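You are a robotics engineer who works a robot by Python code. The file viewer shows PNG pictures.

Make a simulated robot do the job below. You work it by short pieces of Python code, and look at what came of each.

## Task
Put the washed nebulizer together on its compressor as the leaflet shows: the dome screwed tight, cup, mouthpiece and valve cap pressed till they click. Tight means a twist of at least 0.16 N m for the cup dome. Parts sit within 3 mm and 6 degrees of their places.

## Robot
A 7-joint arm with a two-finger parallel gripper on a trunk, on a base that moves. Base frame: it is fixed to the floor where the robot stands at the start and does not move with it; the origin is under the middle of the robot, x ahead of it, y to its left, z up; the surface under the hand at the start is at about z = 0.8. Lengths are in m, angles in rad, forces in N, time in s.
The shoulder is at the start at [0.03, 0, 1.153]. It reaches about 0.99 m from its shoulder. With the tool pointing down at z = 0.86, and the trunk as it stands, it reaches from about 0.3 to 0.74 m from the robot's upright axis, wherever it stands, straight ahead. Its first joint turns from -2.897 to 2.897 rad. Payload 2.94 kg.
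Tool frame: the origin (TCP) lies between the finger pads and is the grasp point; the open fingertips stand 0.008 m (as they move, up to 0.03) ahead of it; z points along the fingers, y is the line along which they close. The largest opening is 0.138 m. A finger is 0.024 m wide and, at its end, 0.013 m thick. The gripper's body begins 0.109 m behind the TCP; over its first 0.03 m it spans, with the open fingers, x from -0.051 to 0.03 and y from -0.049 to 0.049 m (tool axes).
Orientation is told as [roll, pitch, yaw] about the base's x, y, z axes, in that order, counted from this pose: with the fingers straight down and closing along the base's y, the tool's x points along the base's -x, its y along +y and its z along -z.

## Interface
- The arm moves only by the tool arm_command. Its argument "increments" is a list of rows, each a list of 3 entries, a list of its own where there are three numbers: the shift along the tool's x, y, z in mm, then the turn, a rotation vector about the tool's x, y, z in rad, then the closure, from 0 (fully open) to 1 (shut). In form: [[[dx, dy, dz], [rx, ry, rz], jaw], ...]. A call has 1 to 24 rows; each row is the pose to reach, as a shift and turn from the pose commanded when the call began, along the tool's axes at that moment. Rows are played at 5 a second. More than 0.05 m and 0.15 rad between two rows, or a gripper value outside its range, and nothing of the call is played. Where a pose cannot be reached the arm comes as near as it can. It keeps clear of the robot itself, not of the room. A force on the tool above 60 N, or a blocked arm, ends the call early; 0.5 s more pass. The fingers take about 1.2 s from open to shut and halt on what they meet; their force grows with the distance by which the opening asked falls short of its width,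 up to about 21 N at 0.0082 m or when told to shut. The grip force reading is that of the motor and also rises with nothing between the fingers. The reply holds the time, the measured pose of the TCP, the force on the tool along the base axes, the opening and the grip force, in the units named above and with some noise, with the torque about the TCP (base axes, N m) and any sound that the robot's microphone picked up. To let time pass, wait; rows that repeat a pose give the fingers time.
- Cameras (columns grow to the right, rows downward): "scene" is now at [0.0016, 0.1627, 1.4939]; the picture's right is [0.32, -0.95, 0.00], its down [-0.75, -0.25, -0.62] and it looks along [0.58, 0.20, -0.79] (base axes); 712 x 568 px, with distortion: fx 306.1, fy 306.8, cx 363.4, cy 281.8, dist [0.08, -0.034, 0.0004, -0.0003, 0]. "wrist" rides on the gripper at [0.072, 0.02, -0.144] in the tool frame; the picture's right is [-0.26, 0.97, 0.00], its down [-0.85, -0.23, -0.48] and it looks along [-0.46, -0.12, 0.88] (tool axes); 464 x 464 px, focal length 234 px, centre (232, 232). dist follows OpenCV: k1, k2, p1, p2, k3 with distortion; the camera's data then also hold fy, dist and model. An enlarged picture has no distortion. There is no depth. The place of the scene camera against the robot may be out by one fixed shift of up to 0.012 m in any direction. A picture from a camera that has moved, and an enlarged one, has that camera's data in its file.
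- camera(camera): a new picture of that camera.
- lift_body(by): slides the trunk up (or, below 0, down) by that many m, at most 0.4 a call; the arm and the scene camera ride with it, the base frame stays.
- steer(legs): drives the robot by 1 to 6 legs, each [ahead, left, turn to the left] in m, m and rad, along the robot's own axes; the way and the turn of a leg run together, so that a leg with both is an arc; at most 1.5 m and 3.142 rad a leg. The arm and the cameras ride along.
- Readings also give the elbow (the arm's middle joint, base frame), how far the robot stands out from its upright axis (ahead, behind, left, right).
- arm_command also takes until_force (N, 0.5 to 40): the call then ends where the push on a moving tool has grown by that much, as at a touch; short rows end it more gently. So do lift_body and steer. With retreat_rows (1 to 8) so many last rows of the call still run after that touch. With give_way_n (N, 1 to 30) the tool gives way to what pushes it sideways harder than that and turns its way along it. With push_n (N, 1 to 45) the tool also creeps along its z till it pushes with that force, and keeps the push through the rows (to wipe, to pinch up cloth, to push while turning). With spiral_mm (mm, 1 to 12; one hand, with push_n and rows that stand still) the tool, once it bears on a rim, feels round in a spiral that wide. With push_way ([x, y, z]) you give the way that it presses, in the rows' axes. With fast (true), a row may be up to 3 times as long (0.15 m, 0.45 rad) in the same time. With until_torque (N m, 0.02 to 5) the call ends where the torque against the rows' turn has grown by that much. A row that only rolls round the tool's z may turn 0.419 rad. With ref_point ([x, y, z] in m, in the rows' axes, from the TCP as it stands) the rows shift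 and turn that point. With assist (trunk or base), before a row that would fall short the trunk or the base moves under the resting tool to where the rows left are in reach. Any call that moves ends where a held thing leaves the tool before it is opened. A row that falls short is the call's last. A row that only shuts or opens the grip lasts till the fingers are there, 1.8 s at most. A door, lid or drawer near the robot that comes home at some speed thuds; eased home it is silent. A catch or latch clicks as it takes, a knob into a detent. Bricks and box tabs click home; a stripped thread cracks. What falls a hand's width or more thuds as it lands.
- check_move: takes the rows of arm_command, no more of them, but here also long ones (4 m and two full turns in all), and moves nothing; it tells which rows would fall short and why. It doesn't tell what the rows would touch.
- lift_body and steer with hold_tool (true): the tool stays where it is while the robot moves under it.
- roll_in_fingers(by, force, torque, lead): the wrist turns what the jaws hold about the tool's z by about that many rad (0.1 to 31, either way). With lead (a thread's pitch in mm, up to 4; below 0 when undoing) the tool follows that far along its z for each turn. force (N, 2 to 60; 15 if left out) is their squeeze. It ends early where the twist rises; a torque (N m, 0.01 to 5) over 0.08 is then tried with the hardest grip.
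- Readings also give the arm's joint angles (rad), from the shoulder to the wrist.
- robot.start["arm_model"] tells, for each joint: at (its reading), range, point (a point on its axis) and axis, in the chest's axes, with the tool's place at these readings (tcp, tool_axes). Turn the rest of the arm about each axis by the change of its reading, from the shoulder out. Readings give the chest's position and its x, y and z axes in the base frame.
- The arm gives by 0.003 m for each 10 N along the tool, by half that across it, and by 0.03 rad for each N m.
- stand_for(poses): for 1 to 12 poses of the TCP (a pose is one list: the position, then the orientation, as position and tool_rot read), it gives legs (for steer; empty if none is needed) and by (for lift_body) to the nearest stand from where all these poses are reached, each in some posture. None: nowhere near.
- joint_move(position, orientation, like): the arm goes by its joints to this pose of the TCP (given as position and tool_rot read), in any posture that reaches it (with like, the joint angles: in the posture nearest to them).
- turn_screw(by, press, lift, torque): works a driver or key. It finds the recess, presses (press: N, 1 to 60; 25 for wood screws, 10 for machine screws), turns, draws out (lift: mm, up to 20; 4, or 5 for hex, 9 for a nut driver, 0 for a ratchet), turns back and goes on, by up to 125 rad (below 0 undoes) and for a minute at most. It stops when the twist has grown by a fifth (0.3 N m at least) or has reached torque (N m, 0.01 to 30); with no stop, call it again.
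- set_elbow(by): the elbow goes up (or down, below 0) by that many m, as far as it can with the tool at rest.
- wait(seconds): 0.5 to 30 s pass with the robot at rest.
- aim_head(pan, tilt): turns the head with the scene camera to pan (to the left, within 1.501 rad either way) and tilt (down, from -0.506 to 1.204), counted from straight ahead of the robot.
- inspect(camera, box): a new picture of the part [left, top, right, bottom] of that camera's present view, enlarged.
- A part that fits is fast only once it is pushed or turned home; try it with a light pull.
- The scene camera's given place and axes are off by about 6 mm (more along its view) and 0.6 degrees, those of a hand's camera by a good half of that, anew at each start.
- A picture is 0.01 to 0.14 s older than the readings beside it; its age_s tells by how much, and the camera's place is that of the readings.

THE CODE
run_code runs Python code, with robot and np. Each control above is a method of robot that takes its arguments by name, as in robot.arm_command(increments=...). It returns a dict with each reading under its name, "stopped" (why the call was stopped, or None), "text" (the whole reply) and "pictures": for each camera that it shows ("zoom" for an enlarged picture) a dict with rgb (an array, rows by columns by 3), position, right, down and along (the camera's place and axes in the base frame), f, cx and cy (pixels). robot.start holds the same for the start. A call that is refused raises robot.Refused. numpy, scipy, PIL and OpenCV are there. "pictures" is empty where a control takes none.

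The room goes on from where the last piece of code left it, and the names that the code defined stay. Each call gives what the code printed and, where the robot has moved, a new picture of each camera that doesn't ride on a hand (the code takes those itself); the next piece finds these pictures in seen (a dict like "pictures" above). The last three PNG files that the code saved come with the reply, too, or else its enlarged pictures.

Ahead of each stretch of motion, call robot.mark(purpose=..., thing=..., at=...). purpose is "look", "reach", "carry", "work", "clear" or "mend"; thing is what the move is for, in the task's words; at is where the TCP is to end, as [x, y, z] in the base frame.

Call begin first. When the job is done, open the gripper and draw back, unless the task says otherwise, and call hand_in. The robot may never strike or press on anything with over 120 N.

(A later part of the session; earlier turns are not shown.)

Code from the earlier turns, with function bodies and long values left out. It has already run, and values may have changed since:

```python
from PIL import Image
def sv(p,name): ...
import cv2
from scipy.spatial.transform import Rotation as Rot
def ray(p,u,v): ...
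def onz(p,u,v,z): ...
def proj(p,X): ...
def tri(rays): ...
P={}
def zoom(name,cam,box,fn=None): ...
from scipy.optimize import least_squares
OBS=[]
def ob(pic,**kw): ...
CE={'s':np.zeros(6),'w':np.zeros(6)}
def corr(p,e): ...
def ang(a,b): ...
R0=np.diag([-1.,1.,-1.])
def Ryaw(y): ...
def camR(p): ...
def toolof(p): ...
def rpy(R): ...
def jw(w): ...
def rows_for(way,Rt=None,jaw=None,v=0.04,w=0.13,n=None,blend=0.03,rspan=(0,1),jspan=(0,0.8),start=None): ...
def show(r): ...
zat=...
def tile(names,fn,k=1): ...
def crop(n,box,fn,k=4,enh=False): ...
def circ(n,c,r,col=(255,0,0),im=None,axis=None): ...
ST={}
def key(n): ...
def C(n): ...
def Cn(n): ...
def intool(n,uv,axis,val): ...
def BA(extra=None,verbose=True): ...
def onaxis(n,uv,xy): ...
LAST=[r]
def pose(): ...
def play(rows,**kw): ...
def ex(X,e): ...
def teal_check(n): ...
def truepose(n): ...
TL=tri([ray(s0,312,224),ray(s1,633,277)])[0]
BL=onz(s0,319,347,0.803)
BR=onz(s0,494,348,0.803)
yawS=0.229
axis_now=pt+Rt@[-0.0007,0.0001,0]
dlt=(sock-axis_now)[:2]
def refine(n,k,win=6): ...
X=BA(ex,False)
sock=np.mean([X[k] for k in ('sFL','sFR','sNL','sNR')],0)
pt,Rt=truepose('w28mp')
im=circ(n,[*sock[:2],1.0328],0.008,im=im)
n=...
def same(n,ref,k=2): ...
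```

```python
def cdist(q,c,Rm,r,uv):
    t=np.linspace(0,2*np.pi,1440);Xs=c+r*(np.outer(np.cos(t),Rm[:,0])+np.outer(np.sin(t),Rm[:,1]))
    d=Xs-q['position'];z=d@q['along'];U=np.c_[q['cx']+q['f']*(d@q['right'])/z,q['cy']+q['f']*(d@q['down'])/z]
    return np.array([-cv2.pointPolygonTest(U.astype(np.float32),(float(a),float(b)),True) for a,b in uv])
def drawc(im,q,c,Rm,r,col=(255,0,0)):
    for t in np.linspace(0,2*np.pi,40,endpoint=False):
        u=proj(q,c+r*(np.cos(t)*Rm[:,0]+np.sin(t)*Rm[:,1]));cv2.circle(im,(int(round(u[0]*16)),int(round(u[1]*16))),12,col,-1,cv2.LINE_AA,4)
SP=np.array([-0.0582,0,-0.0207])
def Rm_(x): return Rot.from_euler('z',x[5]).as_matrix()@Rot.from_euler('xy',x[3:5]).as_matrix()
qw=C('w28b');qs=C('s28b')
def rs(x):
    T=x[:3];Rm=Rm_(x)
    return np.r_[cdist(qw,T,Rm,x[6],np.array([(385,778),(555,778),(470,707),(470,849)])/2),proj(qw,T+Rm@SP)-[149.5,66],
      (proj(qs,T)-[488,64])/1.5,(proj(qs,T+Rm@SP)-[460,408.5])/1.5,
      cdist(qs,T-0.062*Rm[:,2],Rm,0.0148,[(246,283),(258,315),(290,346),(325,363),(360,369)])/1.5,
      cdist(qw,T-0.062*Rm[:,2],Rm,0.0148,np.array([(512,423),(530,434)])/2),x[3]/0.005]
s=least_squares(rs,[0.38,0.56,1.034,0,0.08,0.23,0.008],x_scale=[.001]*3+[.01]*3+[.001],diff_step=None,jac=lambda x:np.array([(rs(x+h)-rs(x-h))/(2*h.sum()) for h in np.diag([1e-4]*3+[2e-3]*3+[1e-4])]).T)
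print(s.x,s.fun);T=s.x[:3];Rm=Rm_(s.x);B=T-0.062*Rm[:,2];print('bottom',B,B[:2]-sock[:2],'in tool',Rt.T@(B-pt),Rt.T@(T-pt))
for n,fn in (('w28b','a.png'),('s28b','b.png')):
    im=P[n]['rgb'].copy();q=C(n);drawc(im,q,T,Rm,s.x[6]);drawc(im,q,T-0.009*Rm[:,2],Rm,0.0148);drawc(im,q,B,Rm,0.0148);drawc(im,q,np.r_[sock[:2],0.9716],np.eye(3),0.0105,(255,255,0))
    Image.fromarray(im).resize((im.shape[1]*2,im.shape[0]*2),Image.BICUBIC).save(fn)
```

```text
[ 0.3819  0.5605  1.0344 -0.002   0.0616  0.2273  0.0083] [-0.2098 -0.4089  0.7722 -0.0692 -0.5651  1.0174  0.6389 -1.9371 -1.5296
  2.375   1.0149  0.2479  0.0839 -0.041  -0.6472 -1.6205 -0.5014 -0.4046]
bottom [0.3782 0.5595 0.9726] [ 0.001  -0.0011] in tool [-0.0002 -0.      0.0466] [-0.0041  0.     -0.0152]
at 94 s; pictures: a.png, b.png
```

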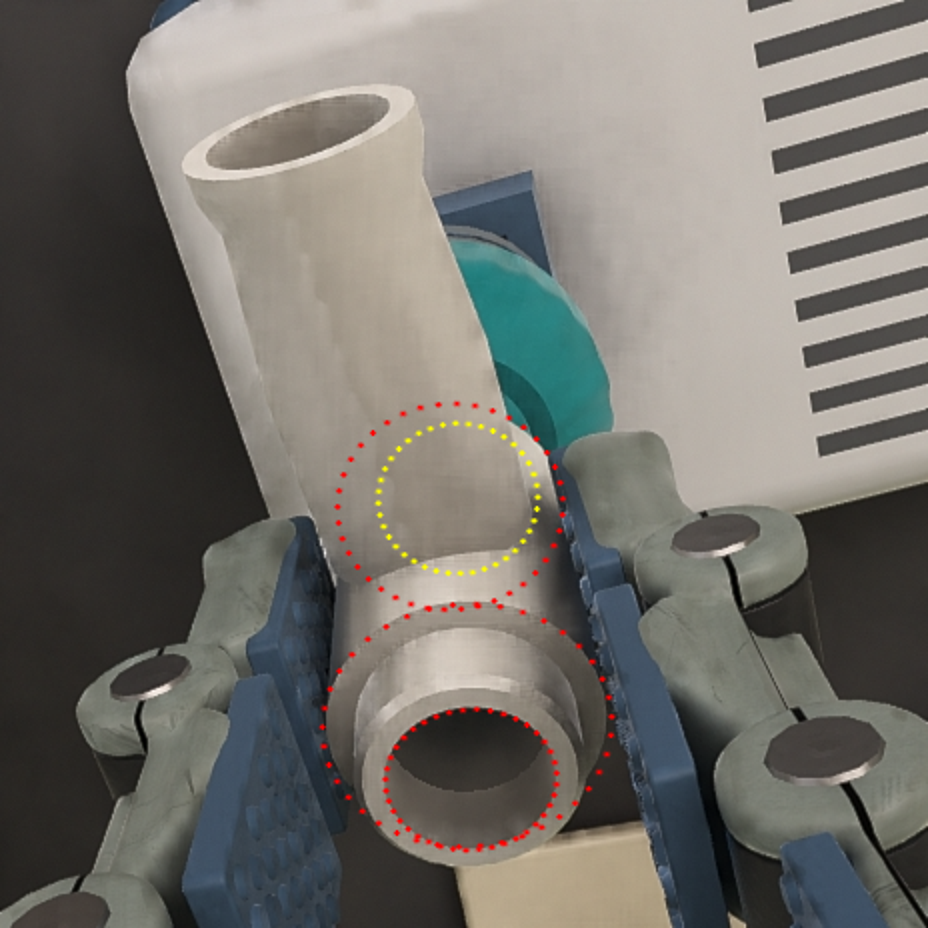

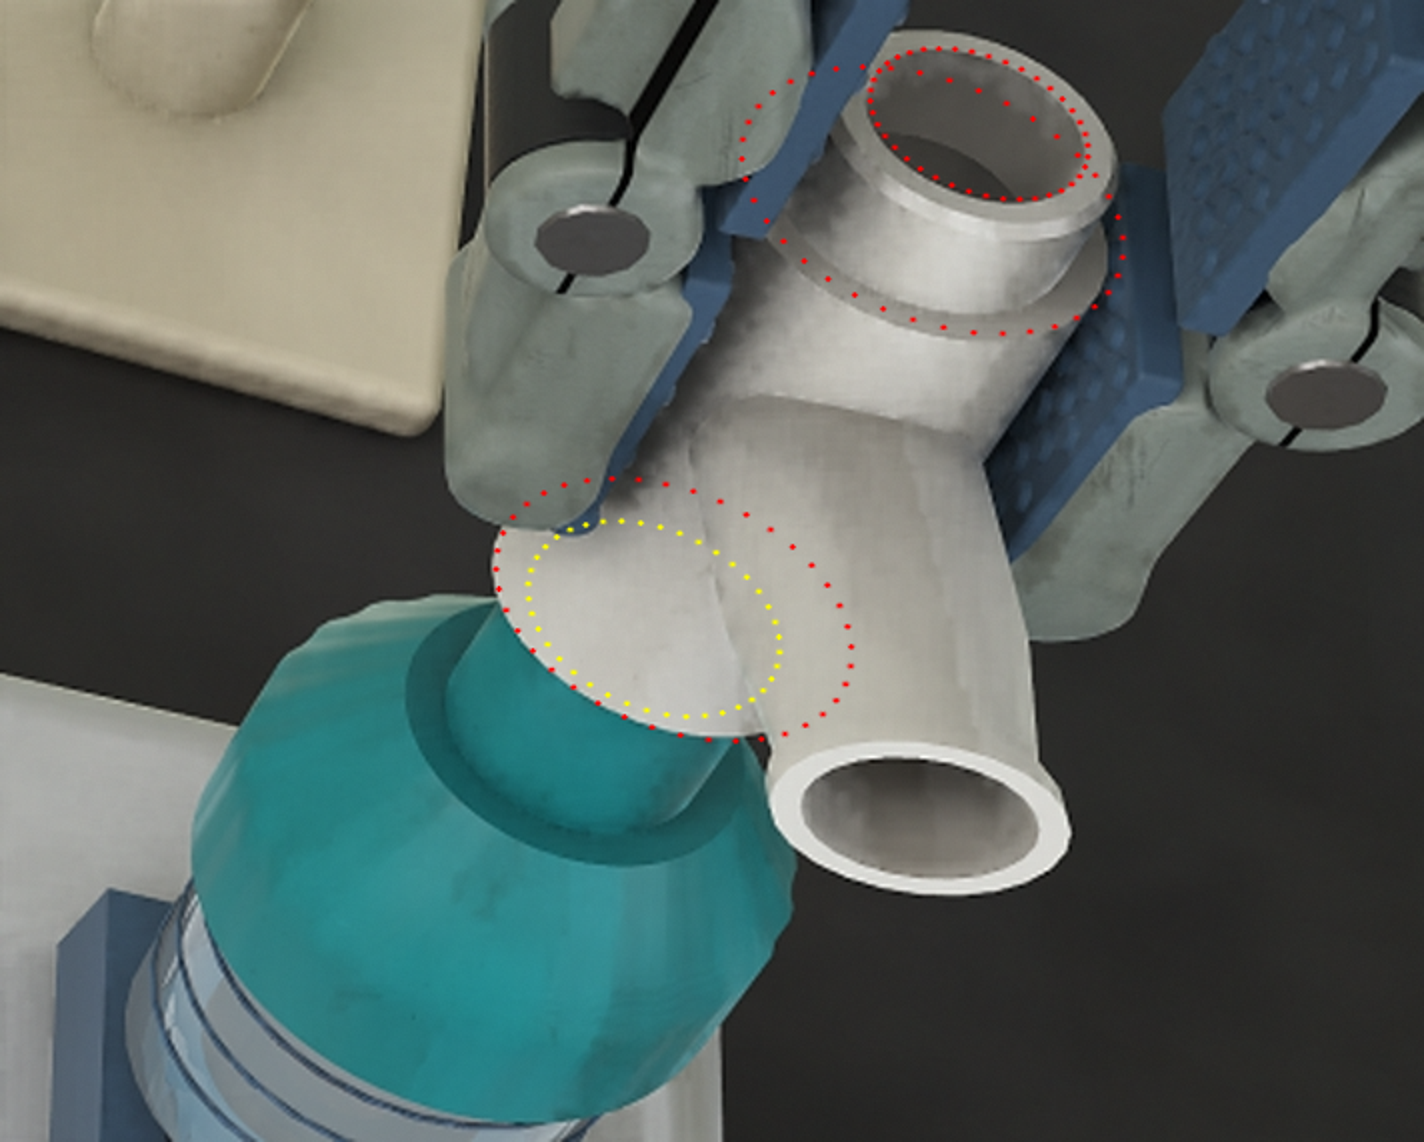

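```python
def conv(uv,frm,to):
    a=P[frm];b=P[to];uv=np.array(uv,float);return (uv-[a['cx'],a['cy']])/a['f']*b['f']+[b['cx'],b['cy']]
def edges(n,c,Rm,r,ts,sign=0,reach=4,chan=None):
    # strongest edge across the projected circle at the given angles
    from scipy.ndimage import map_coordinates,gaussian_filter
    im=P[n]['rgb'].astype(float);g=gaussian_filter(im.mean(2) if chan is None else im[...,chan],0.8);q=C(n);out=[]
    for t in ts:
        f=lambda t:proj(q,c+r*(np.cos(t)*Rm[:,0]+np.sin(t)*Rm[:,1]))
        u=f(t);tg=f(t+0.01)-f(t-0.01);nn=np.array([tg[1],-tg[0]]);nn/=np.linalg.norm(nn)
        if nn@(u-proj(q,c))<0: nn=-nn
        ss=np.arange(-reach,reach+.01,0.1);v=map_coordinates(g,[u[1]+ss*nn[1]-.5,u[0]+ss*nn[0]-.5],order=3);dv=np.gradient(v)
        i=np.argmax(np.abs(dv) if sign==0 else sign*dv);out.append(u+ss[i]*nn)
    return np.array(out)
p27,R27=truepose('w27mp');p28,R28=truepose('w28mp')
T27=p27+R27@[-0.0008,0.0001,-0.0134];M27=R27@R0
full=np.linspace(0,2*np.pi,16,endpoint=False)
E={}
for st,w,sc,Tt,M in ((27,'w27mp','s27mp',T27,M27),(28,'w28b','s28b',T,Rm)):
    E[st]=dict(w=w,s=sc,top=edges(w,Tt,M,0.0082,full,1),sh=edges(w,Tt-0.009*M[:,2],M,0.0145,np.linspace(2.2,3.6,6),0,4),
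      bw=edges(w,Tt-0.062*M[:,2],M,0.0146,np.linspace(2.0,2.25,4),-1,5,0),bs=edges(sc,Tt-0.062*M[:,2],M,0.0146,np.linspace(1.5,2.6,8),-1,8,0),
      ts=edges(sc,Tt,M,0.0082,np.linspace(2,6,8),1,5))
E[27].update(spw=(162,26.5),sps=(433,333));E[28].update(spw=(149.5,66),sps=(460,408.5))
def inhand(x3):
    return np.array([x3[0],0.0001,x3[1]]),Rot.from_euler('y',x3[2]).as_matrix()
def mres(e,pt,Rt,x3,m):
    t,Q=inhand(x3);Tt=pt+Rt@t;M=Rt@Q@R0;qw=C(e['w']);qs=dict(C(e['s']));qs['position']=qs['position']+m[6]*qs['right']+m[7]*qs['down']
    sp=Tt+M@[m[3],0,m[4]];Bm=Tt-m[2]*M[:,2]
    return np.r_[cdist(qw,Tt,M,m[0],e['top']),cdist(qw,Tt-m[5]*M[:,2],M,m[1],e['sh']),cdist(qw,Bm,M,m[1],e['bw']),cdist(qs,Bm,M,m[1],e['bs']),cdist(qs,Tt,M,m[0],e['ts']),
       (proj(qw,sp)-e['spw']) if 'spw' in e else [],(proj(qs,sp)-e['sps']) if 'sps' in e else []]
def rs(x):
    return np.r_[mres(E[27],p27,R27,x[:3],x[6:]),mres(E[28],p28,R28,x[3:6],x[6:]),(x[1]+0.0134)/0.001,x[2]/0.004,(x[8]-0.062)/0.001,(x[10]+0.0207)/0.0005,x[12:14]/0.0005]
def fit(rs,x0,h):
    return least_squares(rs,x0,x_scale=np.array(h)*10,loss='soft_l1',jac=lambda x:np.array([(rs(x+d)-rs(x-d))/(2*d.sum()) for d in np.diag(h)]).T)
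s=fit(rs,[-0.0008,-0.0134,0,-0.003,-0.015,0.07,0.0082,0.0145,0.062,-0.0582,-0.0207,0.009,0,0],[1e-4,1e-4,2e-3]*2+[1e-4]*8)
print(s.x,np.sqrt(np.mean(s.fun**2)),np.round(s.fun,1));MM=s.x[6:];X3=s.x[3:6]
t,Q=inhand(X3);bt=t+Q@[0,0,MM[2]];print('bottom in tool',bt,'world',p28+R28@bt,sock)
```

```text
[-0.0005 -0.0148 -0.0312 -0.0044 -0.0146  0.0629  0.0084  0.0145  0.0619
 -0.0587 -0.0191  0.0096  0.0001  0.    ] 1.13475420056804 [-0.2 -0.1  0.3 -4.8  0.2  0.6  0.4  0.3  0.3 -0.1 -0.3 -0.9 -0.8 -0.7
 -0.6 -0.4  0.6 -0.1  0.2  0.3  0.2 -0.4 -0.8 -0.4  0.1  0.8  0.  -0.2
 -0.3 -0.4 -0.6 -0.5 -0.6 -0.9  0.2  0.  -0.2 -0.5 -0.9 -0.3  0.2  0.3
 -1.2  0.3  0.3  1.1  0.4  0.2 -0.2 -0.4 -1.3 -0.7 -0.8 -0.6 -0.1  0.2
  0.4  0.7  0.7  0.8  0.7  0.4 -0.3 -0.4  0.1  0.   0.6 -1.5 -0.2 -0.1
 -0.5 -0.7  1.1  0.4  0.7  0.5  0.5  0.2 -0.1 -0.1 -0.4  0.4  1.2  1.5
  0.6  0.7  0.  -0.2 -0.5  0.7 -0.6  0.2 -1.4 -7.8 -0.1  3.3  0.1  0.1]
bottom in tool [-0.0005  0.0001  0.0472] world [0.3784 0.5596 0.972 ] [0.3772 0.5605 0.8916]
at 94 s; pictures: none, as the robot has not moved
```

```python
def rs(x):
    return np.r_[mres(E[27],p27,R27,x[:3],x[6:]),mres(E[28],p28,R28,x[3:6],x[6:]),(x[1]+0.0134)/0.001,(x[8]-0.0615)/0.001,x[12:14]/0.0005]
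s=fit(rs,s.x,[1e-4,1e-4,2e-3]*2+[1e-4]*8)
print(s.x,np.sqrt(np.mean(s.fun**2)),np.sqrt(np.diag(np.linalg.inv(s.jac.T@s.jac)))*0.5);MM=s.x[6:];X3=s.x[3:6]
for x3,pp,RR in ((s.x[:3],p27,R27),(X3,p28,R28)):
    t,Q=inhand(x3);bt=t+Q@[0,0,MM[2]];print('bottom in tool',bt,'world',pp+RR@bt,sock)
```

```text
[-0.0004 -0.0149 -0.0403 -0.0043 -0.0148  0.0554  0.0084  0.0147  0.062
 -0.0588 -0.0185  0.0092  0.0001 -0.    ] 0.7162594493976839 [0.0001 0.0002 0.0026 0.0001 0.0002 0.0027 0.     0.0001 0.0001 0.0001
 0.0002 0.0002 0.0001 0.0001]
bottom in tool [-0.0029  0.0001  0.0471] world [0.3788 0.5619 0.9884] [0.3772 0.5605 0.8916]
bottom in tool [-0.0008  0.0001  0.0471] world [0.3788 0.5597 0.9721] [0.3772 0.5605 0.8916]
at 94 s; pictures: none, as the robot has not moved
```

```python
t,Q=inhand(X3);bt=t+Q@[0,0,MM[2]]
Rg=Ryaw(yawS)@Q.T
pg=np.r_[sock[:2],0.974]-Rg@bt
robot.mark(purpose='mend',thing='mouthpiece',at=pg.tolist())
mid=np.r_[sock[:2],0.977]-Rg@bt
rv=Rot.from_matrix(R28.T@Rg).as_rotvec()
half=np.r_[(sock[:2]+(p28+R28@bt)[:2])/2,0.9765]-R28@Rot.from_rotvec(rv/2).as_matrix()@bt
rows=[[(R28.T@(q-p28)*1000).tolist(),(rv*f).tolist(),1.0] for q,f in ((half,.5),(mid,1),(pg,1))];print(rows)
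r=play(rows)
def look_mp(i):
    w,sc,v=f'w{i}mp',f's{i}mp',f'w{i}vent'
    p,R=pose();zat(w,'wrist',p+[-0.012,0,-0.025],70);zat(sc,'scene',p+[-0.01,0,-0.03],27);zat(v,'wrist',(X['vNL']+X['vFR'])/2,55)
    return w,sc,v
def locate(v,keys=('vNL','vNR','vFL','vFR'),more=()):
    cs=[(v,k,refine(v,k)[1]) for k in keys]+list(more)
    def rr(e): return np.concatenate([(proj(corr(P[n],CE['w']+e),X[k])-c)/0.4 for n,k,c in cs]+[e[:3]/0.0009,e[3:]/0.001])
    s=least_squares(rr,np.zeros(6),x_scale=0.001);ST[key(v)]=s.x;print('locate',s.x,np.round(s.fun,1));return truepose(v)
def fit_mp(w,sc,pt,Rt,x3):
    t,Q=inhand(x3);Tt=pt+Rt@t;M=Rt@Q@R0
    e=dict(w=w,s=sc,top=edges(w,Tt,M,MM[0],full,1),sh=edges(w,Tt-MM[5]*M[:,2],M,MM[1],np.linspace(2.2,3.6,6),0,4),
      bw=edges(w,Tt-MM[2]*M[:,2],M,MM[1],np.linspace(2.0,2.25,4),-1,5,0),bs=edges(sc,Tt-MM[2]*M[:,2],M,MM[1],np.linspace(1.5,2.6,8),-1,8,0),ts=edges(sc,Tt,M,MM[0],np.linspace(2,6,8),1,5))
    s=fit(lambda x:mres(e,pt,Rt,x,MM),x3,[1e-4,1e-4,2e-3]);t,Q=inhand(s.x);Tt=pt+Rt@t;M=Rt@Q@R0
    print('in hand',s.x,'rms',np.sqrt(np.mean(s.fun**2)),'top',Tt,'bottom',Tt-MM[2]*M[:,2],'axis',M[:,2])
    for n,fn in ((w,'a.png'),(sc,'b.png')):
        im=P[n]['rgb'].copy();q=C(n);drawc(im,q,Tt,M,MM[0]);drawc(im,q,Tt-MM[2]*M[:,2],M,MM[1]);drawc(im,q,np.r_[sock[:2],0.955],np.eye(3),0.0148,(255,255,0))
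        u=proj(q,Tt+M@[MM[3],0,MM[4]]);cv2.circle(im,(int(u[0]),int(u[1])),1,(255,0,0),-1)
        Image.fromarray(im).resize((im.shape[1]*3//2,im.shape[0]*3//2),Image.BICUBIC).save(fn)
    return s.x,Tt,M
w,sc,v=look_mp(29);pt,Rt=locate(v);x3,Tt,M=fit_mp(w,sc,pt,Rt,X3);print('by old grip',pt+Rt@bt)
```

```text
[[[1.945077091209435, 0.5248123195876663, -4.3914988433287485], [-0.0010150067666523646, -0.027067250781942814, -0.0011654508636758853], 1.0], [[3.8935418565046045, 1.0559100820570202, -4.819249557055427], [-0.002030013533304729, -0.05413450156388563, -0.0023309017273517706], 1.0], [[3.897350693143178, 1.0617988410415997, -1.8192577545196644], [-0.002030013533304729, -0.05413450156388563, -0.0023309017273517706], 1.0]]
time: 94.6 | position: [0.3746, 0.5608, 1.0212] | tool_rot: [0.0, -0.051, 0.228] | ft_force: [-0.5, -0.3, -0.4] | moment: [-0.01, 0.01, -0.02] | width: 0.0288 | finger_force: 21.1 | joint angles: [0.003, 0.253, -0.059, 2.025, 0.024, 0.813, -0.119] | joints allow a turn about the tool's z of: [4.014, -3.84] | chest position: [-0.0771, 0.4998, 1.1542] | stopped: None
  pose [0.3741 0.5607 1.0207] [-0.001  -0.0506  0.2273]
locate [-0.0005  0.0006 -0.0005 -0.0002 -0.0001  0.    ] [ 0.2  0.1 -0.2 -0.2  0.2 -0.3 -0.3  0.5 -0.5  0.7 -0.5 -0.2 -0.1  0. ]
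in hand [-0.0043 -0.0146  0.0558] rms 0.49273920296221607 top [0.3774 0.5611 1.0357] bottom [0.3771 0.5609 0.9737] axis [0.0047 0.0033 1.    ]
by old grip [0.3771 0.5609 0.9739]
at 95 s; pictures: scene, a.png, b.png
```

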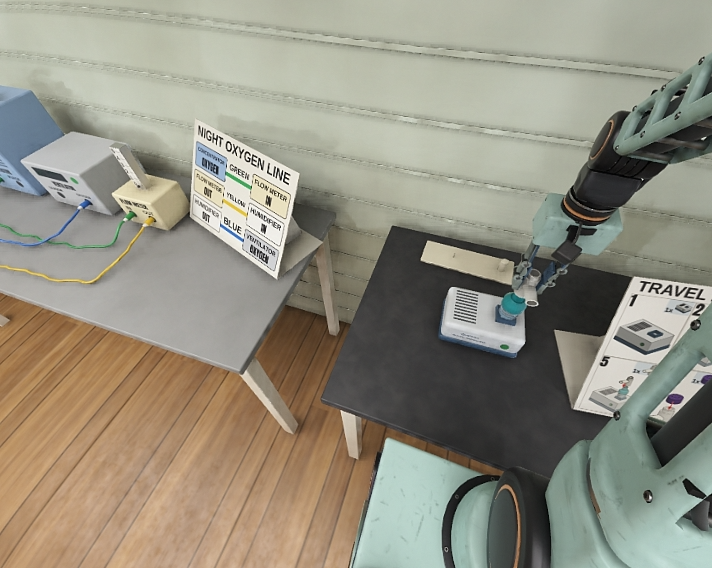

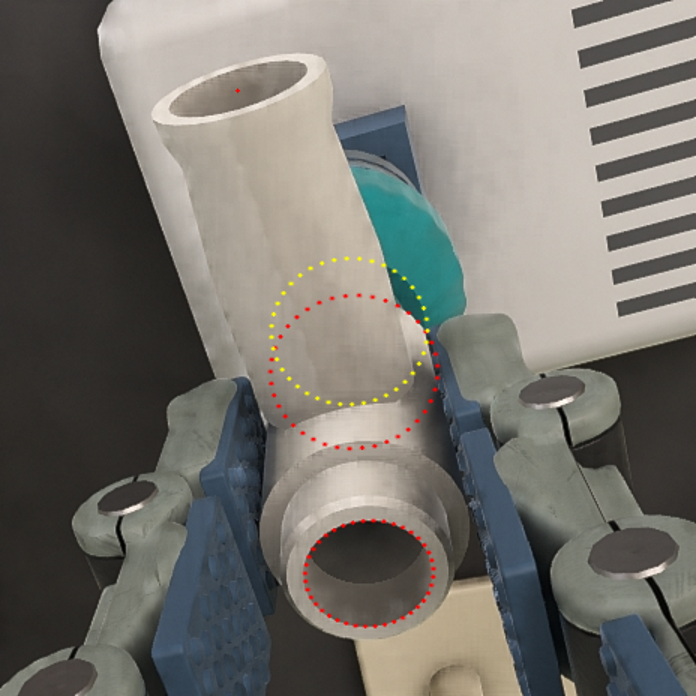

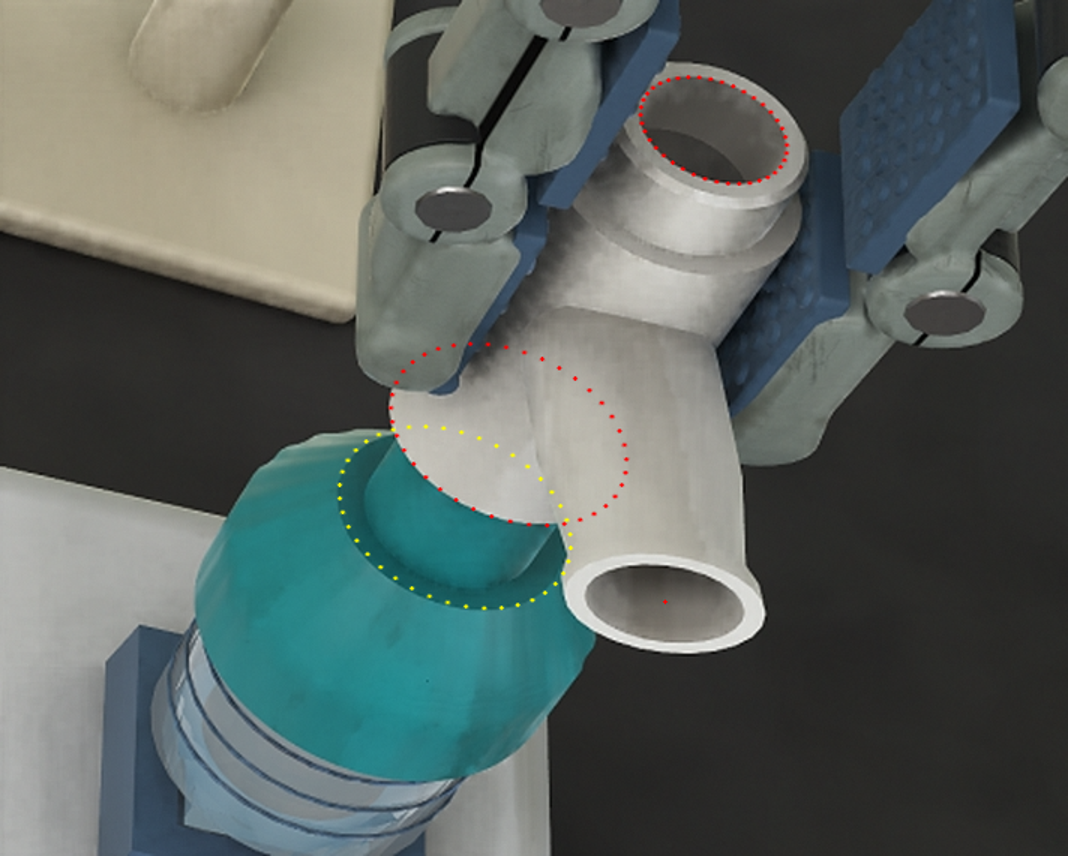

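```python
robot.mark(purpose='work',thing='mouthpiece',at=[pt[0],pt[1],pt[2]-0.019])
dn=Rt.T@[0,0,-1.0]
r=play([[(dn*d).tolist(),[0,0,0],1.0] for d in np.arange(2,24.1,2)],until_force=7)
w,sc,v=look_mp(30);pt,Rt=locate(v);x3,Tt,M=fit_mp(w,sc,pt,Rt,x3)
```

```text
time: 97.2 | position: [0.3731, 0.5589, 1.0063] | tool_rot: [0.0, -0.051, 0.228] | ft_force: [-0.3, 0.1, -1.7] | moment: [-0.01, -0.07, 0.03] | width: 0.0288 | finger_force: 21.1 | joint angles: [0.007, 0.278, -0.058, 2.04, 0.028, 0.773, -0.122] | joints allow a turn about the tool's z of: [4.014, -3.84] | chest position: [-0.0771, 0.4998, 1.1541] | stopped in row 10: the force on the tool changed by as much as was asked; the commanded pose now lies on the row's line, as far along as the tool got | stopped: stopped in row 10: the force on the tool changed by as much as was asked; the commanded pose now lies on the row's line, as far along as the tool got
  pose [0.3734 0.5591 1.0056] [-0.0008 -0.0504  0.2265]
locate [ 0.0003  0.0006 -0.0006 -0.0003  0.0007 -0.0008] [-0.3 -0.2 -0.4  0.3  0.7 -0.6  0.2  0.6  0.4  0.6 -0.7 -0.3  0.7 -0.8]
in hand [-0.0043 -0.0148  0.0555] rms 0.3907655807829416 top [0.3773 0.5605 1.0208] bottom [0.377  0.5604 0.9588] axis [0.0048 0.0027 1.    ]
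at 97 s; pictures: scene, a.png, b.png
```

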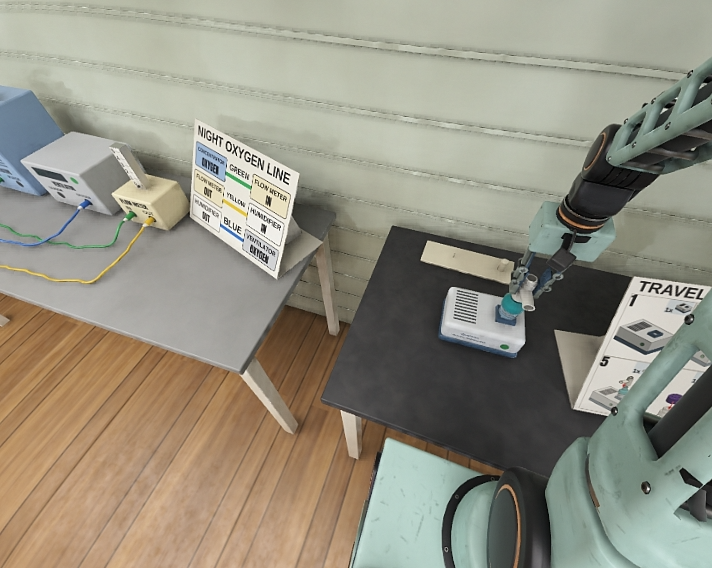

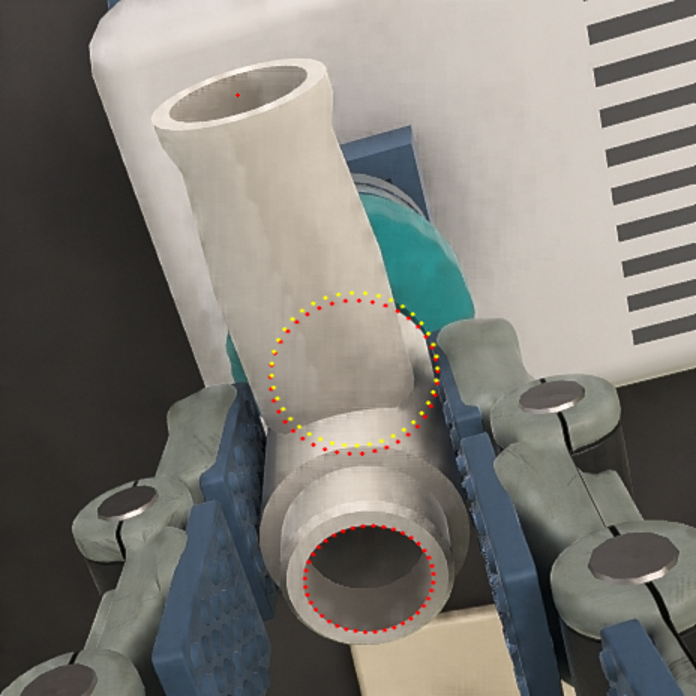

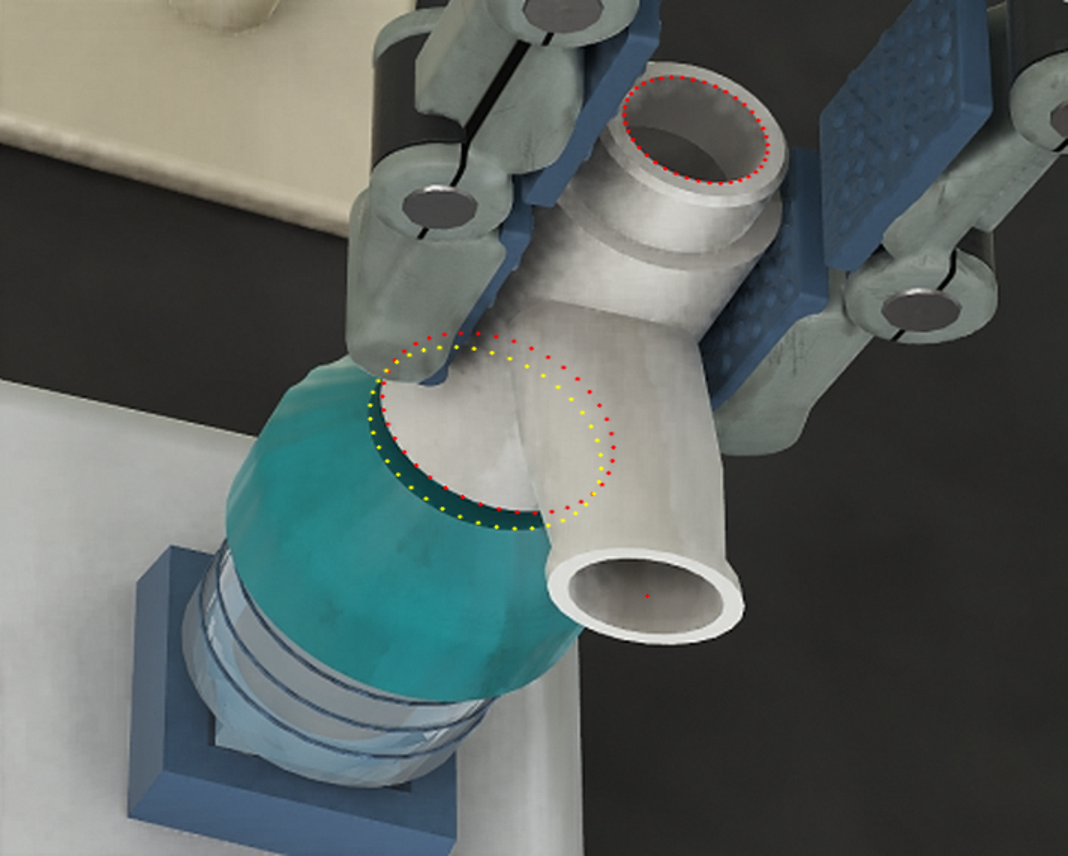

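```python
dn=Rt.T@[0,0,-1.0]
r=play([[(dn*d).tolist(),[0,0,0],1.0] for d in np.arange(1.5,10.6,1.5)],until_force=20)
w,sc,v=look_mp(31);pt,Rt=locate(v);x3,Tt,M=fit_mp(w,sc,pt,Rt,x3)
```

```text
time: 99.0 | position: [0.3745, 0.5605, 1.001] | tool_rot: [-0.002, -0.055, 0.227] | ft_force: [-1.2, 0.5, 11.0] | moment: [-0.05, 0.01, 0.02] | width: 0.0288 | finger_force: 20.7 | joint angles: [0.007, 0.286, -0.058, 2.046, 0.028, 0.756, -0.122] | joints allow a turn about the tool's z of: [4.014, -3.84] | chest position: [-0.0794, 0.4985, 1.1542] | heard: snap | stopped: None
  pose [0.3741 0.5608 1.0014] [-0.0026 -0.0549  0.2267]
locate [-0.0012  0.0007 -0.0007  0.0023 -0.0016  0.002 ] [ 8.7  0.1 -4.4  3.2 -3.8 -2.7 -1.6 -1.  -1.3  0.7 -0.8  2.3 -1.6  2. ]
in hand [-0.0049 -0.0135  0.0571] rms 0.9577486124810297 top [0.3775 0.5608 1.0163] bottom [0.3772 0.5605 0.9543] axis [0.004  0.0039 1.    ]
at 99 s; pictures: scene, a.png, b.png
```

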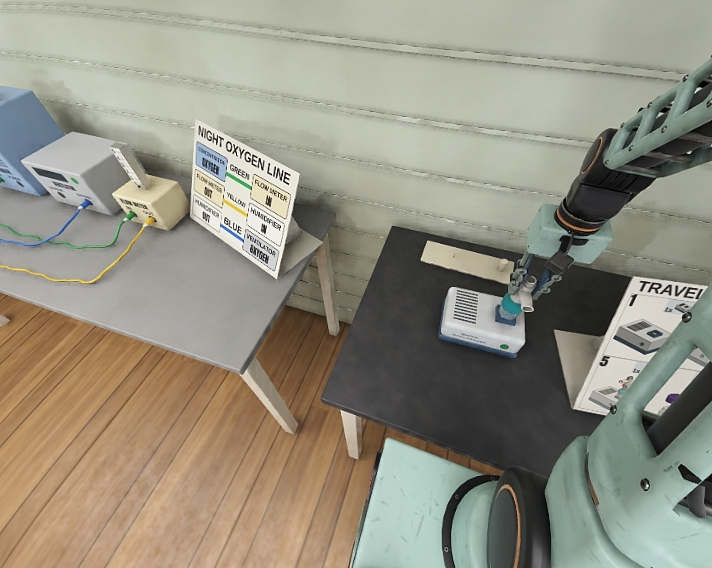

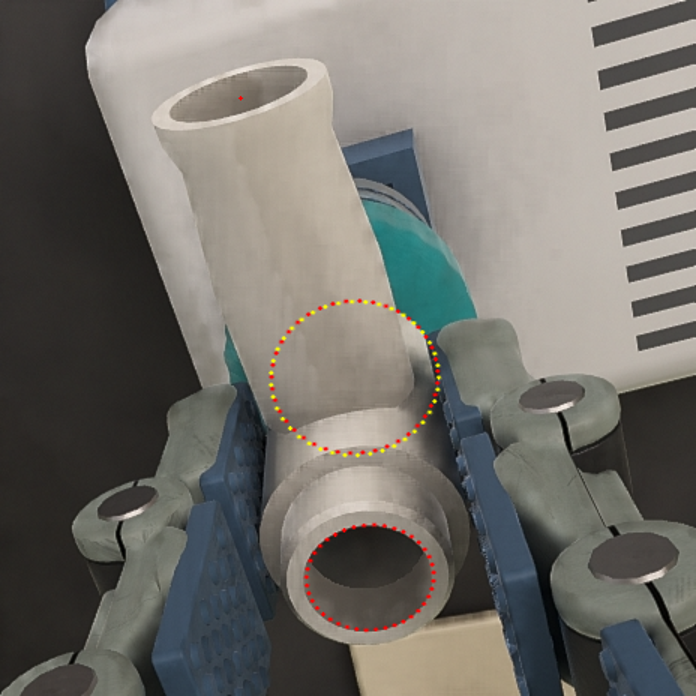

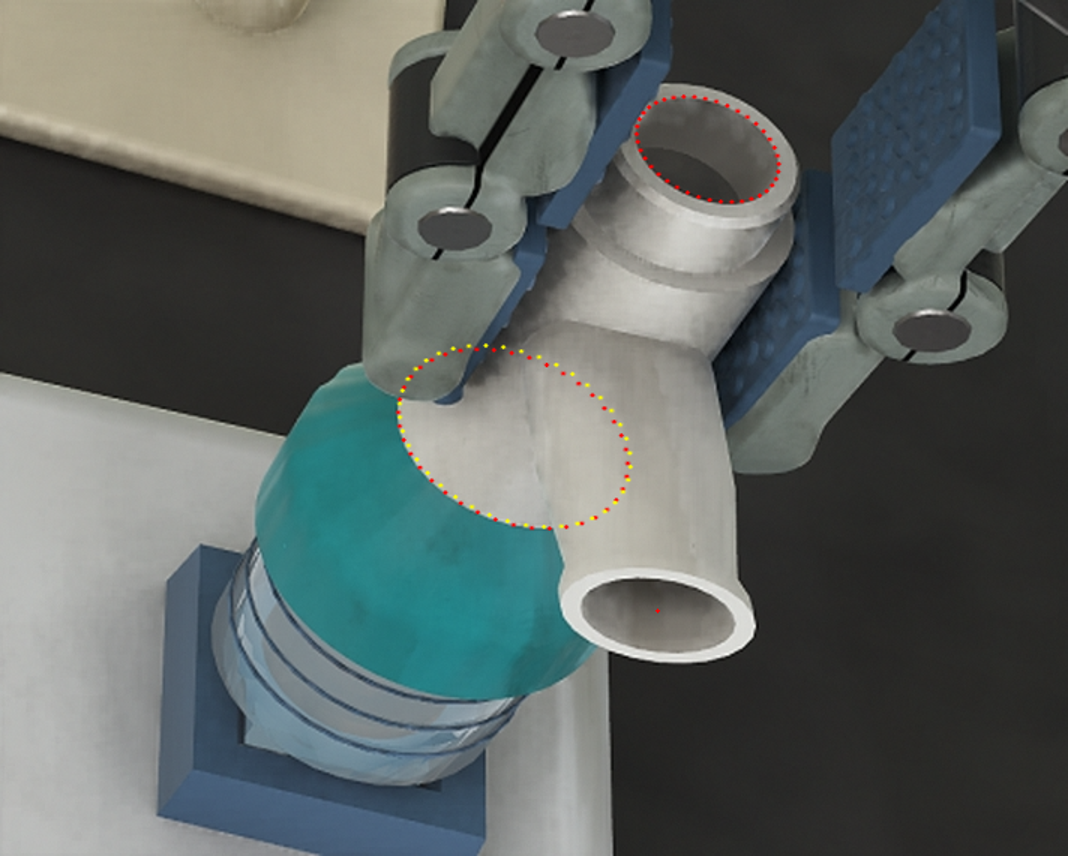

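```python
r=play([[(-dn*d).tolist(),[0,0,0],1.0] for d in (2.5,5.2)])
print(X['capT'],X['tc'])
```

```text
time: 99.7 | position: [0.3745, 0.5605, 1.0011] | tool_rot: [-0.002, -0.055, 0.227] | ft_force: [-0.2, -0.9, 0.1] | moment: [-0.05, -0.06, 0.04] | width: 0.0288 | finger_force: 21.7 | joint angles: [0.005, 0.284, -0.058, 2.046, 0.026, 0.757, -0.122] | joints allow a turn about the tool's z of: [4.014, -3.84] | chest position: [-0.078, 0.4992, 1.1524] | stopped: None
  pose [0.3741 0.5608 1.0015] [-0.0026 -0.0542  0.2267]
[ 0.3856 -0.079   0.8101] [ 0.2529 -0.3278  0.7995]
at 100 s; pictures: scene
```

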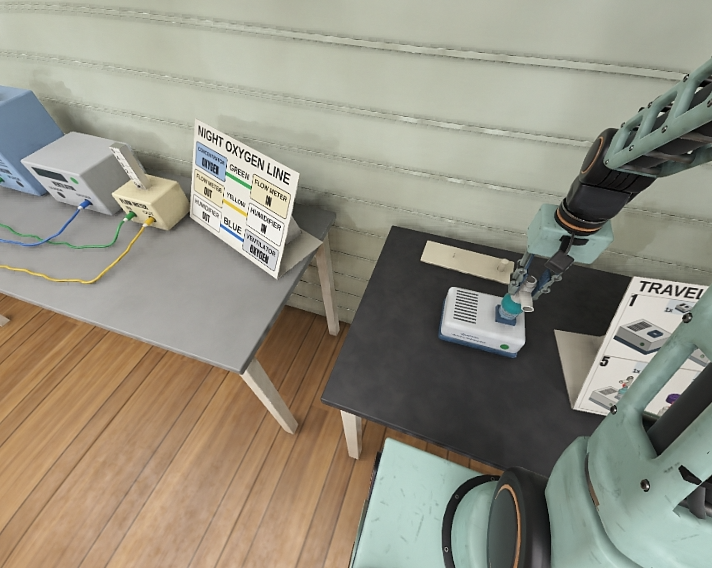

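```python
z0=r['position'][2]
r=play([[(-dn*1.4).tolist(),[0,0,0],1.0]])
if r['ft_force'][2]<-1.5 and r['position'][2]-z0<0.0007:
    p,R=pose()
    robot.mark(purpose='clear',thing='mouthpiece',at=[0.34,0.54,1.125])
    r=play([[(dn*1.0).tolist(),[0,0,0],jw(0.05)]])
    r=play(rows_for([[p[0],p[1],1.085],[0.34,0.54,1.125]],Ryaw(0.25),v=0.035,rspan=(0.2,1)))
    zat('s32all','scene',sock+[-0.01,0,0.07],40,'a.png')
    zat('w32all','wrist',sock+[-0.01,0.0,0.10],70);zat('w32vent','wrist',(X['vNL']+X['vFR'])/2,45);tile(['w32all','w32vent'],'b.png',2)
```

```text
time: 100.1 | position: [0.3745, 0.5605, 1.0011] | tool_rot: [-0.002, -0.053, 0.227] | ft_force: [1.4, -0.8, -2.7] | moment: [-0.04, -0.08, 0.0] | width: 0.0288 | finger_force: 20.6 | joint angles: [0.007, 0.284, -0.058, 2.046, 0.026, 0.759, -0.122] | joints allow a turn about the tool's z of: [4.014, -3.84] | chest position: [-0.0778, 0.4992, 1.1525] | stopped: None
  pose [0.3738 0.56   1.0007] [-0.0019 -0.0523  0.2268]
time: 100.9 | position: [0.3746, 0.5604, 1.0013] | tool_rot: [-0.002, -0.053, 0.227] | ft_force: [0.2, -0.7, -1.5] | moment: [0.01, -0.01, -0.05] | width: 0.0498 | finger_force: 0.1 | joint angles: [0.007, 0.284, -0.058, 2.046, 0.026, 0.759, -0.122] | joints allow a turn about the tool's z of: [4.014, -3.84] | chest position: [-0.078, 0.4992, 1.1526] | stopped: None
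  pose [0.3739 0.56   1.0009] [-0.0019 -0.0523  0.2269]
time: 102.5 | position: [0.3401, 0.5397, 1.1263] | tool_rot: [-0.002, -0.003, 0.253] | ft_force: [-0.5, 0.5, -0.1] | moment: [0.0, 0.03, -0.03] | width: 0.0498 | finger_force: 0.0 | joint angles: [0.026, 0.058, -0.072, 1.936, 0.003, 1.145, -0.166] | joints allow a turn about the tool's z of: [3.142, -2.793] | chest position: [-0.0779, 0.4992, 1.1526] | stopped: None
  pose [0.3399 0.54   1.1259] [-0.0015 -0.0028  0.2531]
at 102 s; pictures: scene, a.png, b.png
```

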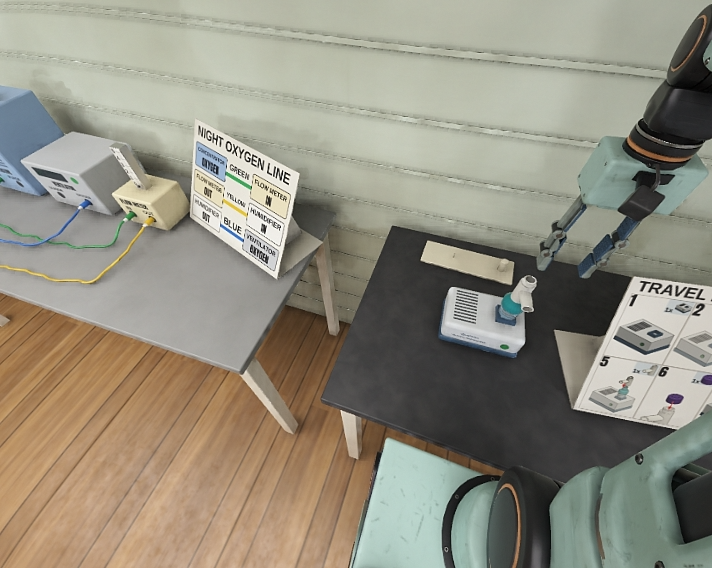

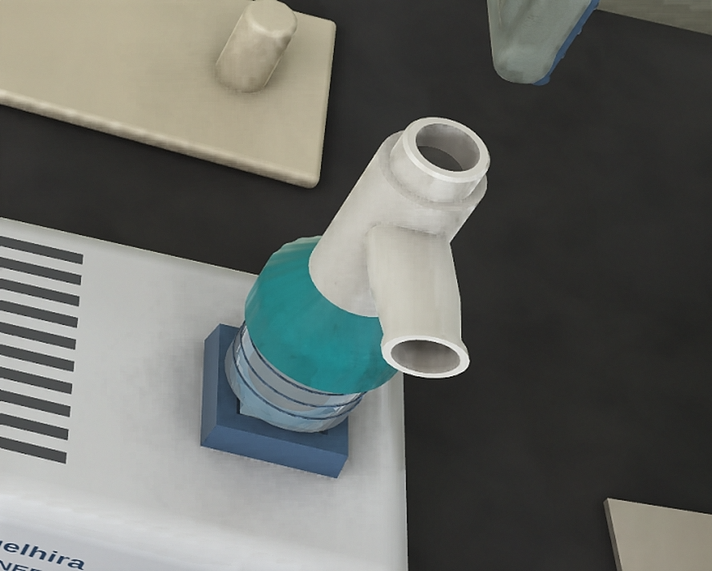

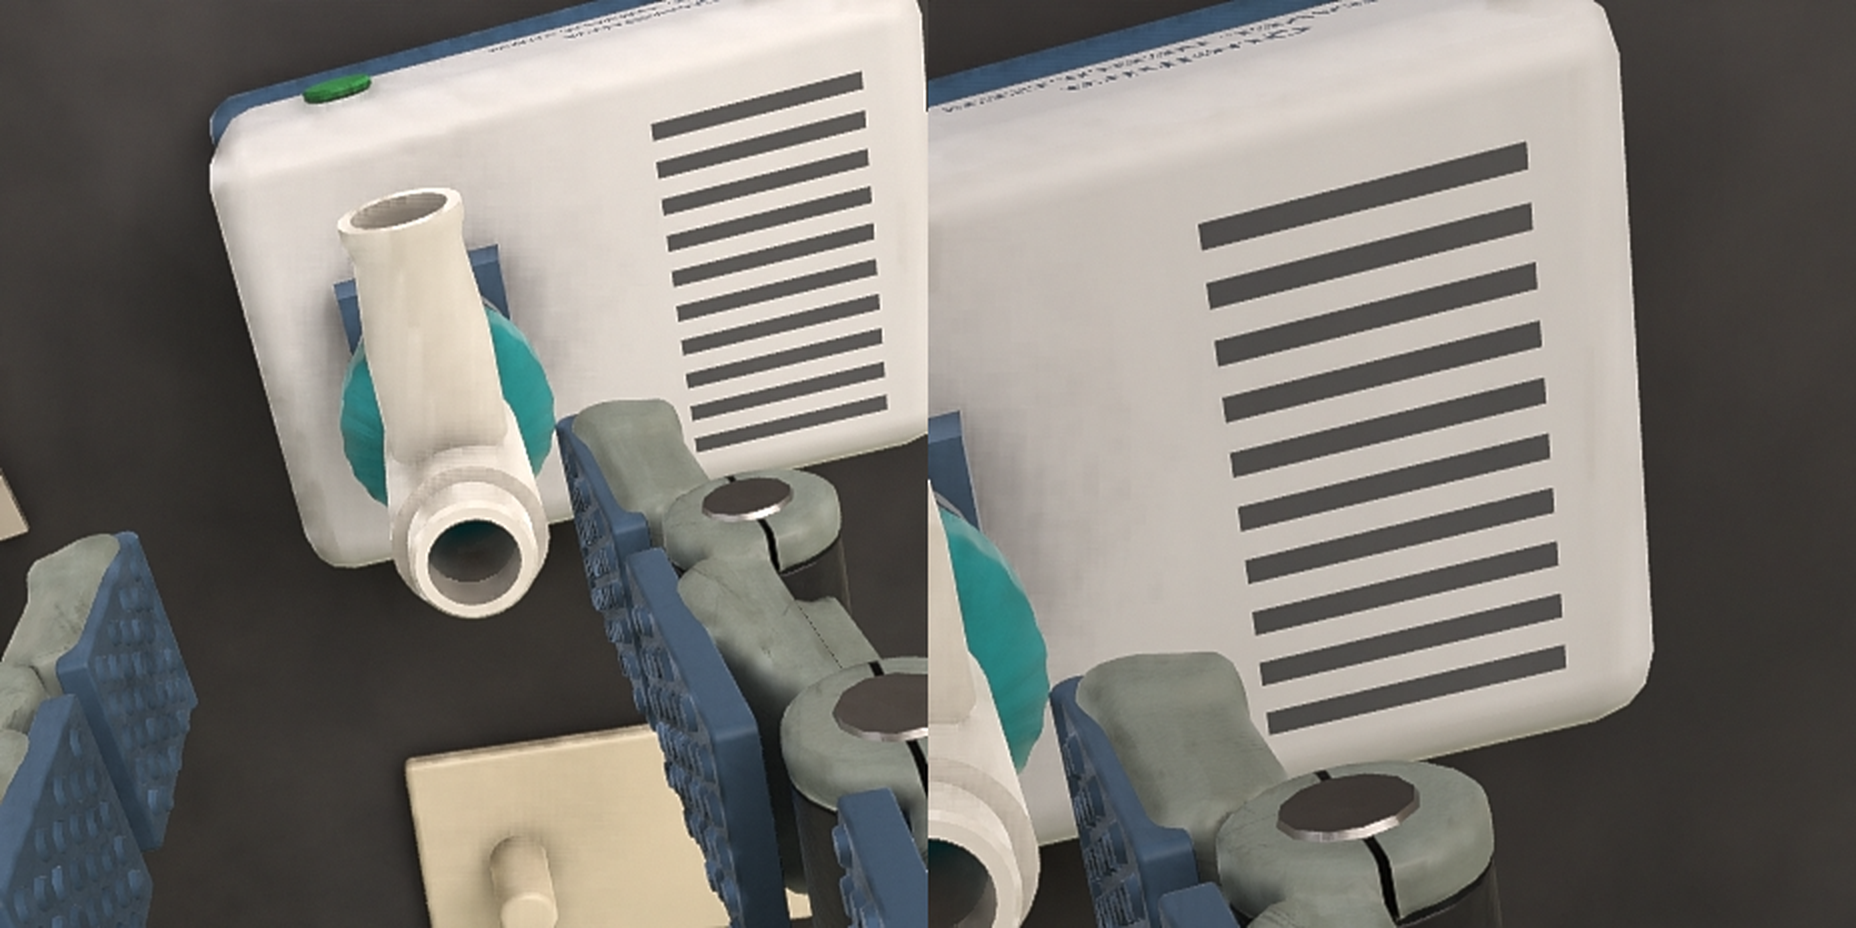

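```python
ob('w32vent',**{k:refine('w32vent',k)[1] for k in ('vNL','vNR','vFL','vFR')})
ob('w32all',mTop=(236.5,281.3),mSp=(199.3,105.5),sNL=(248.8,129),sNR=(168,149));ob('s32all',mTop=(447.5,147),mSp=(425,357),sFL=(220,323),vNR=(66,464),vFR=(83,255))
X=BA(ex,False);sock=np.mean([X[k] for k in ('sFL','sFR','sNL','sNR')],0)
d=X['mTop']-X['mSp'];print(X['mTop'],sock,np.arctan2(d[1],d[0]),ang(X['vNL'],X['vNR']),ang(X['vFL'],X['vNL'])+np.pi/2)
cap=X['capT'].copy();print(cap)
robot.mark(purpose='reach',thing='valve cap',at=[cap[0],cap[1],0.83])
r=robot.steer(legs=[[-0.005,-0.14,0]]);LAST[0]=r;show(r)
rows=rows_for([[0.335,0.2,1.09],[cap[0]-0.012,cap[1]+0.005,0.95],[cap[0],cap[1],0.875]],Ryaw(0.25),v=0.045,blend=0.08)
print(len(rows),robot.check_move(increments=rows)['text'])
p,R=pose();nL=np.cross(BR-BL,TL-BL);nL/=np.linalg.norm(nL);nL*=np.sign(nL[2]);print(nL)
print([round(min((p+R@(np.array(x[0])/1000+o)-BL)@nL for o in ([-0.012,0.04,0.03],[-0.012,-0.04,0.03],[-0.07,0,-0.109])),3) for x in rows])
```

```text
rms 0.5291784197630715 {'s': array([-0.0046,  0.0034, -0.0048, -0.0036,  0.0006, -0.0014]), 'w': array([-0.0035, -0.0001,  0.    , -0.0038,  0.005 ,  0.0032])}
big ('w1sock', 'sNL', array([286., 144.])) [-4.0306  0.36  ]
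big ('s9noz', 'n9T', array([463., 146.])) [-0.6423 -2.6225]
[0.3772 0.5606 1.0163] [0.3771 0.5605 0.8917] 0.22459672726520089 0.22877072581217278 0.22600812456932728
[ 0.3858 -0.0792  0.8097]
time: 104.5 | position: [0.361, 0.4018, 1.1269] | tool_rot: [-0.002, -0.001, 0.253] | ft_force: [1.4, 0.4, 0.4] | moment: [0.02, 0.02, 0.03] | width: 0.0498 | finger_force: 0.0 | joint angles: [0.026, 0.059, -0.072, 1.936, 0.003, 1.145, -0.168] | chest position: [-0.0561, 0.3618, 1.1545] | stopped: None
  pose [0.3605 0.4017 1.1266] [-0.0018 -0.0015  0.2529]
15 every row is in reach
[-0.8235 -0.2788  0.4941]
[np.float64(0.061), np.float64(0.07), np.float64(0.083), np.float64(0.095), np.float64(0.105), np.float64(0.11), np.float64(0.111), np.float64(0.107), np.float64(0.104), np.float64(0.1), np.float64(0.097), np.float64(0.089), np.float64(0.073), np.float64(0.055), np.float64(0.046)]
at 105 s; pictures: scene
```

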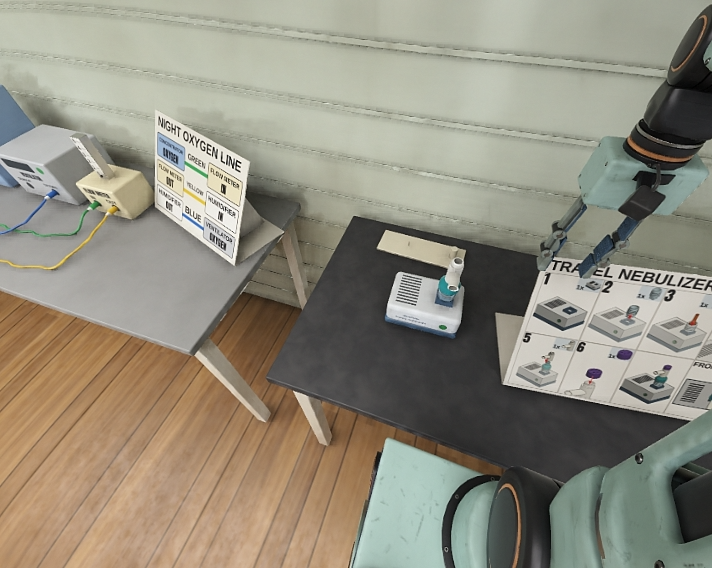

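```python
zat('s33all','scene',sock+[-0.01,0.03,0.05],48)
zoom('s33leaf','scene',[600,275,712,365],'c.png')
r=play(rows)
P['w34']=robot.camera(camera='wrist')['pictures']['wrist']
zat('w34cap','wrist',cap,38);tile(['w34','w34cap'],'a.png',2);sv(P['s33all'],'b.png')
```

```text
time: 107.9 | position: [0.386, -0.0804, 0.8745] | tool_rot: [0.0, -0.001, 0.254] | ft_force: [0.5, 0.0, 0.0] | moment: [-0.02, 0.0, -0.01] | width: 0.0498 | finger_force: 0.0 | joint angles: [0.848, 0.963, -0.274, 1.292, 0.283, 0.923, -1.248] | joints allow a turn about the tool's z of: [4.712, -2.443] | chest position: [-0.056, 0.3616, 1.1545] | stopped: None
  pose [ 0.3858 -0.0799  0.8745] [ 0.0002 -0.0005  0.252 ]
at 108 s; pictures: scene, c.png, a.png, b.png
```

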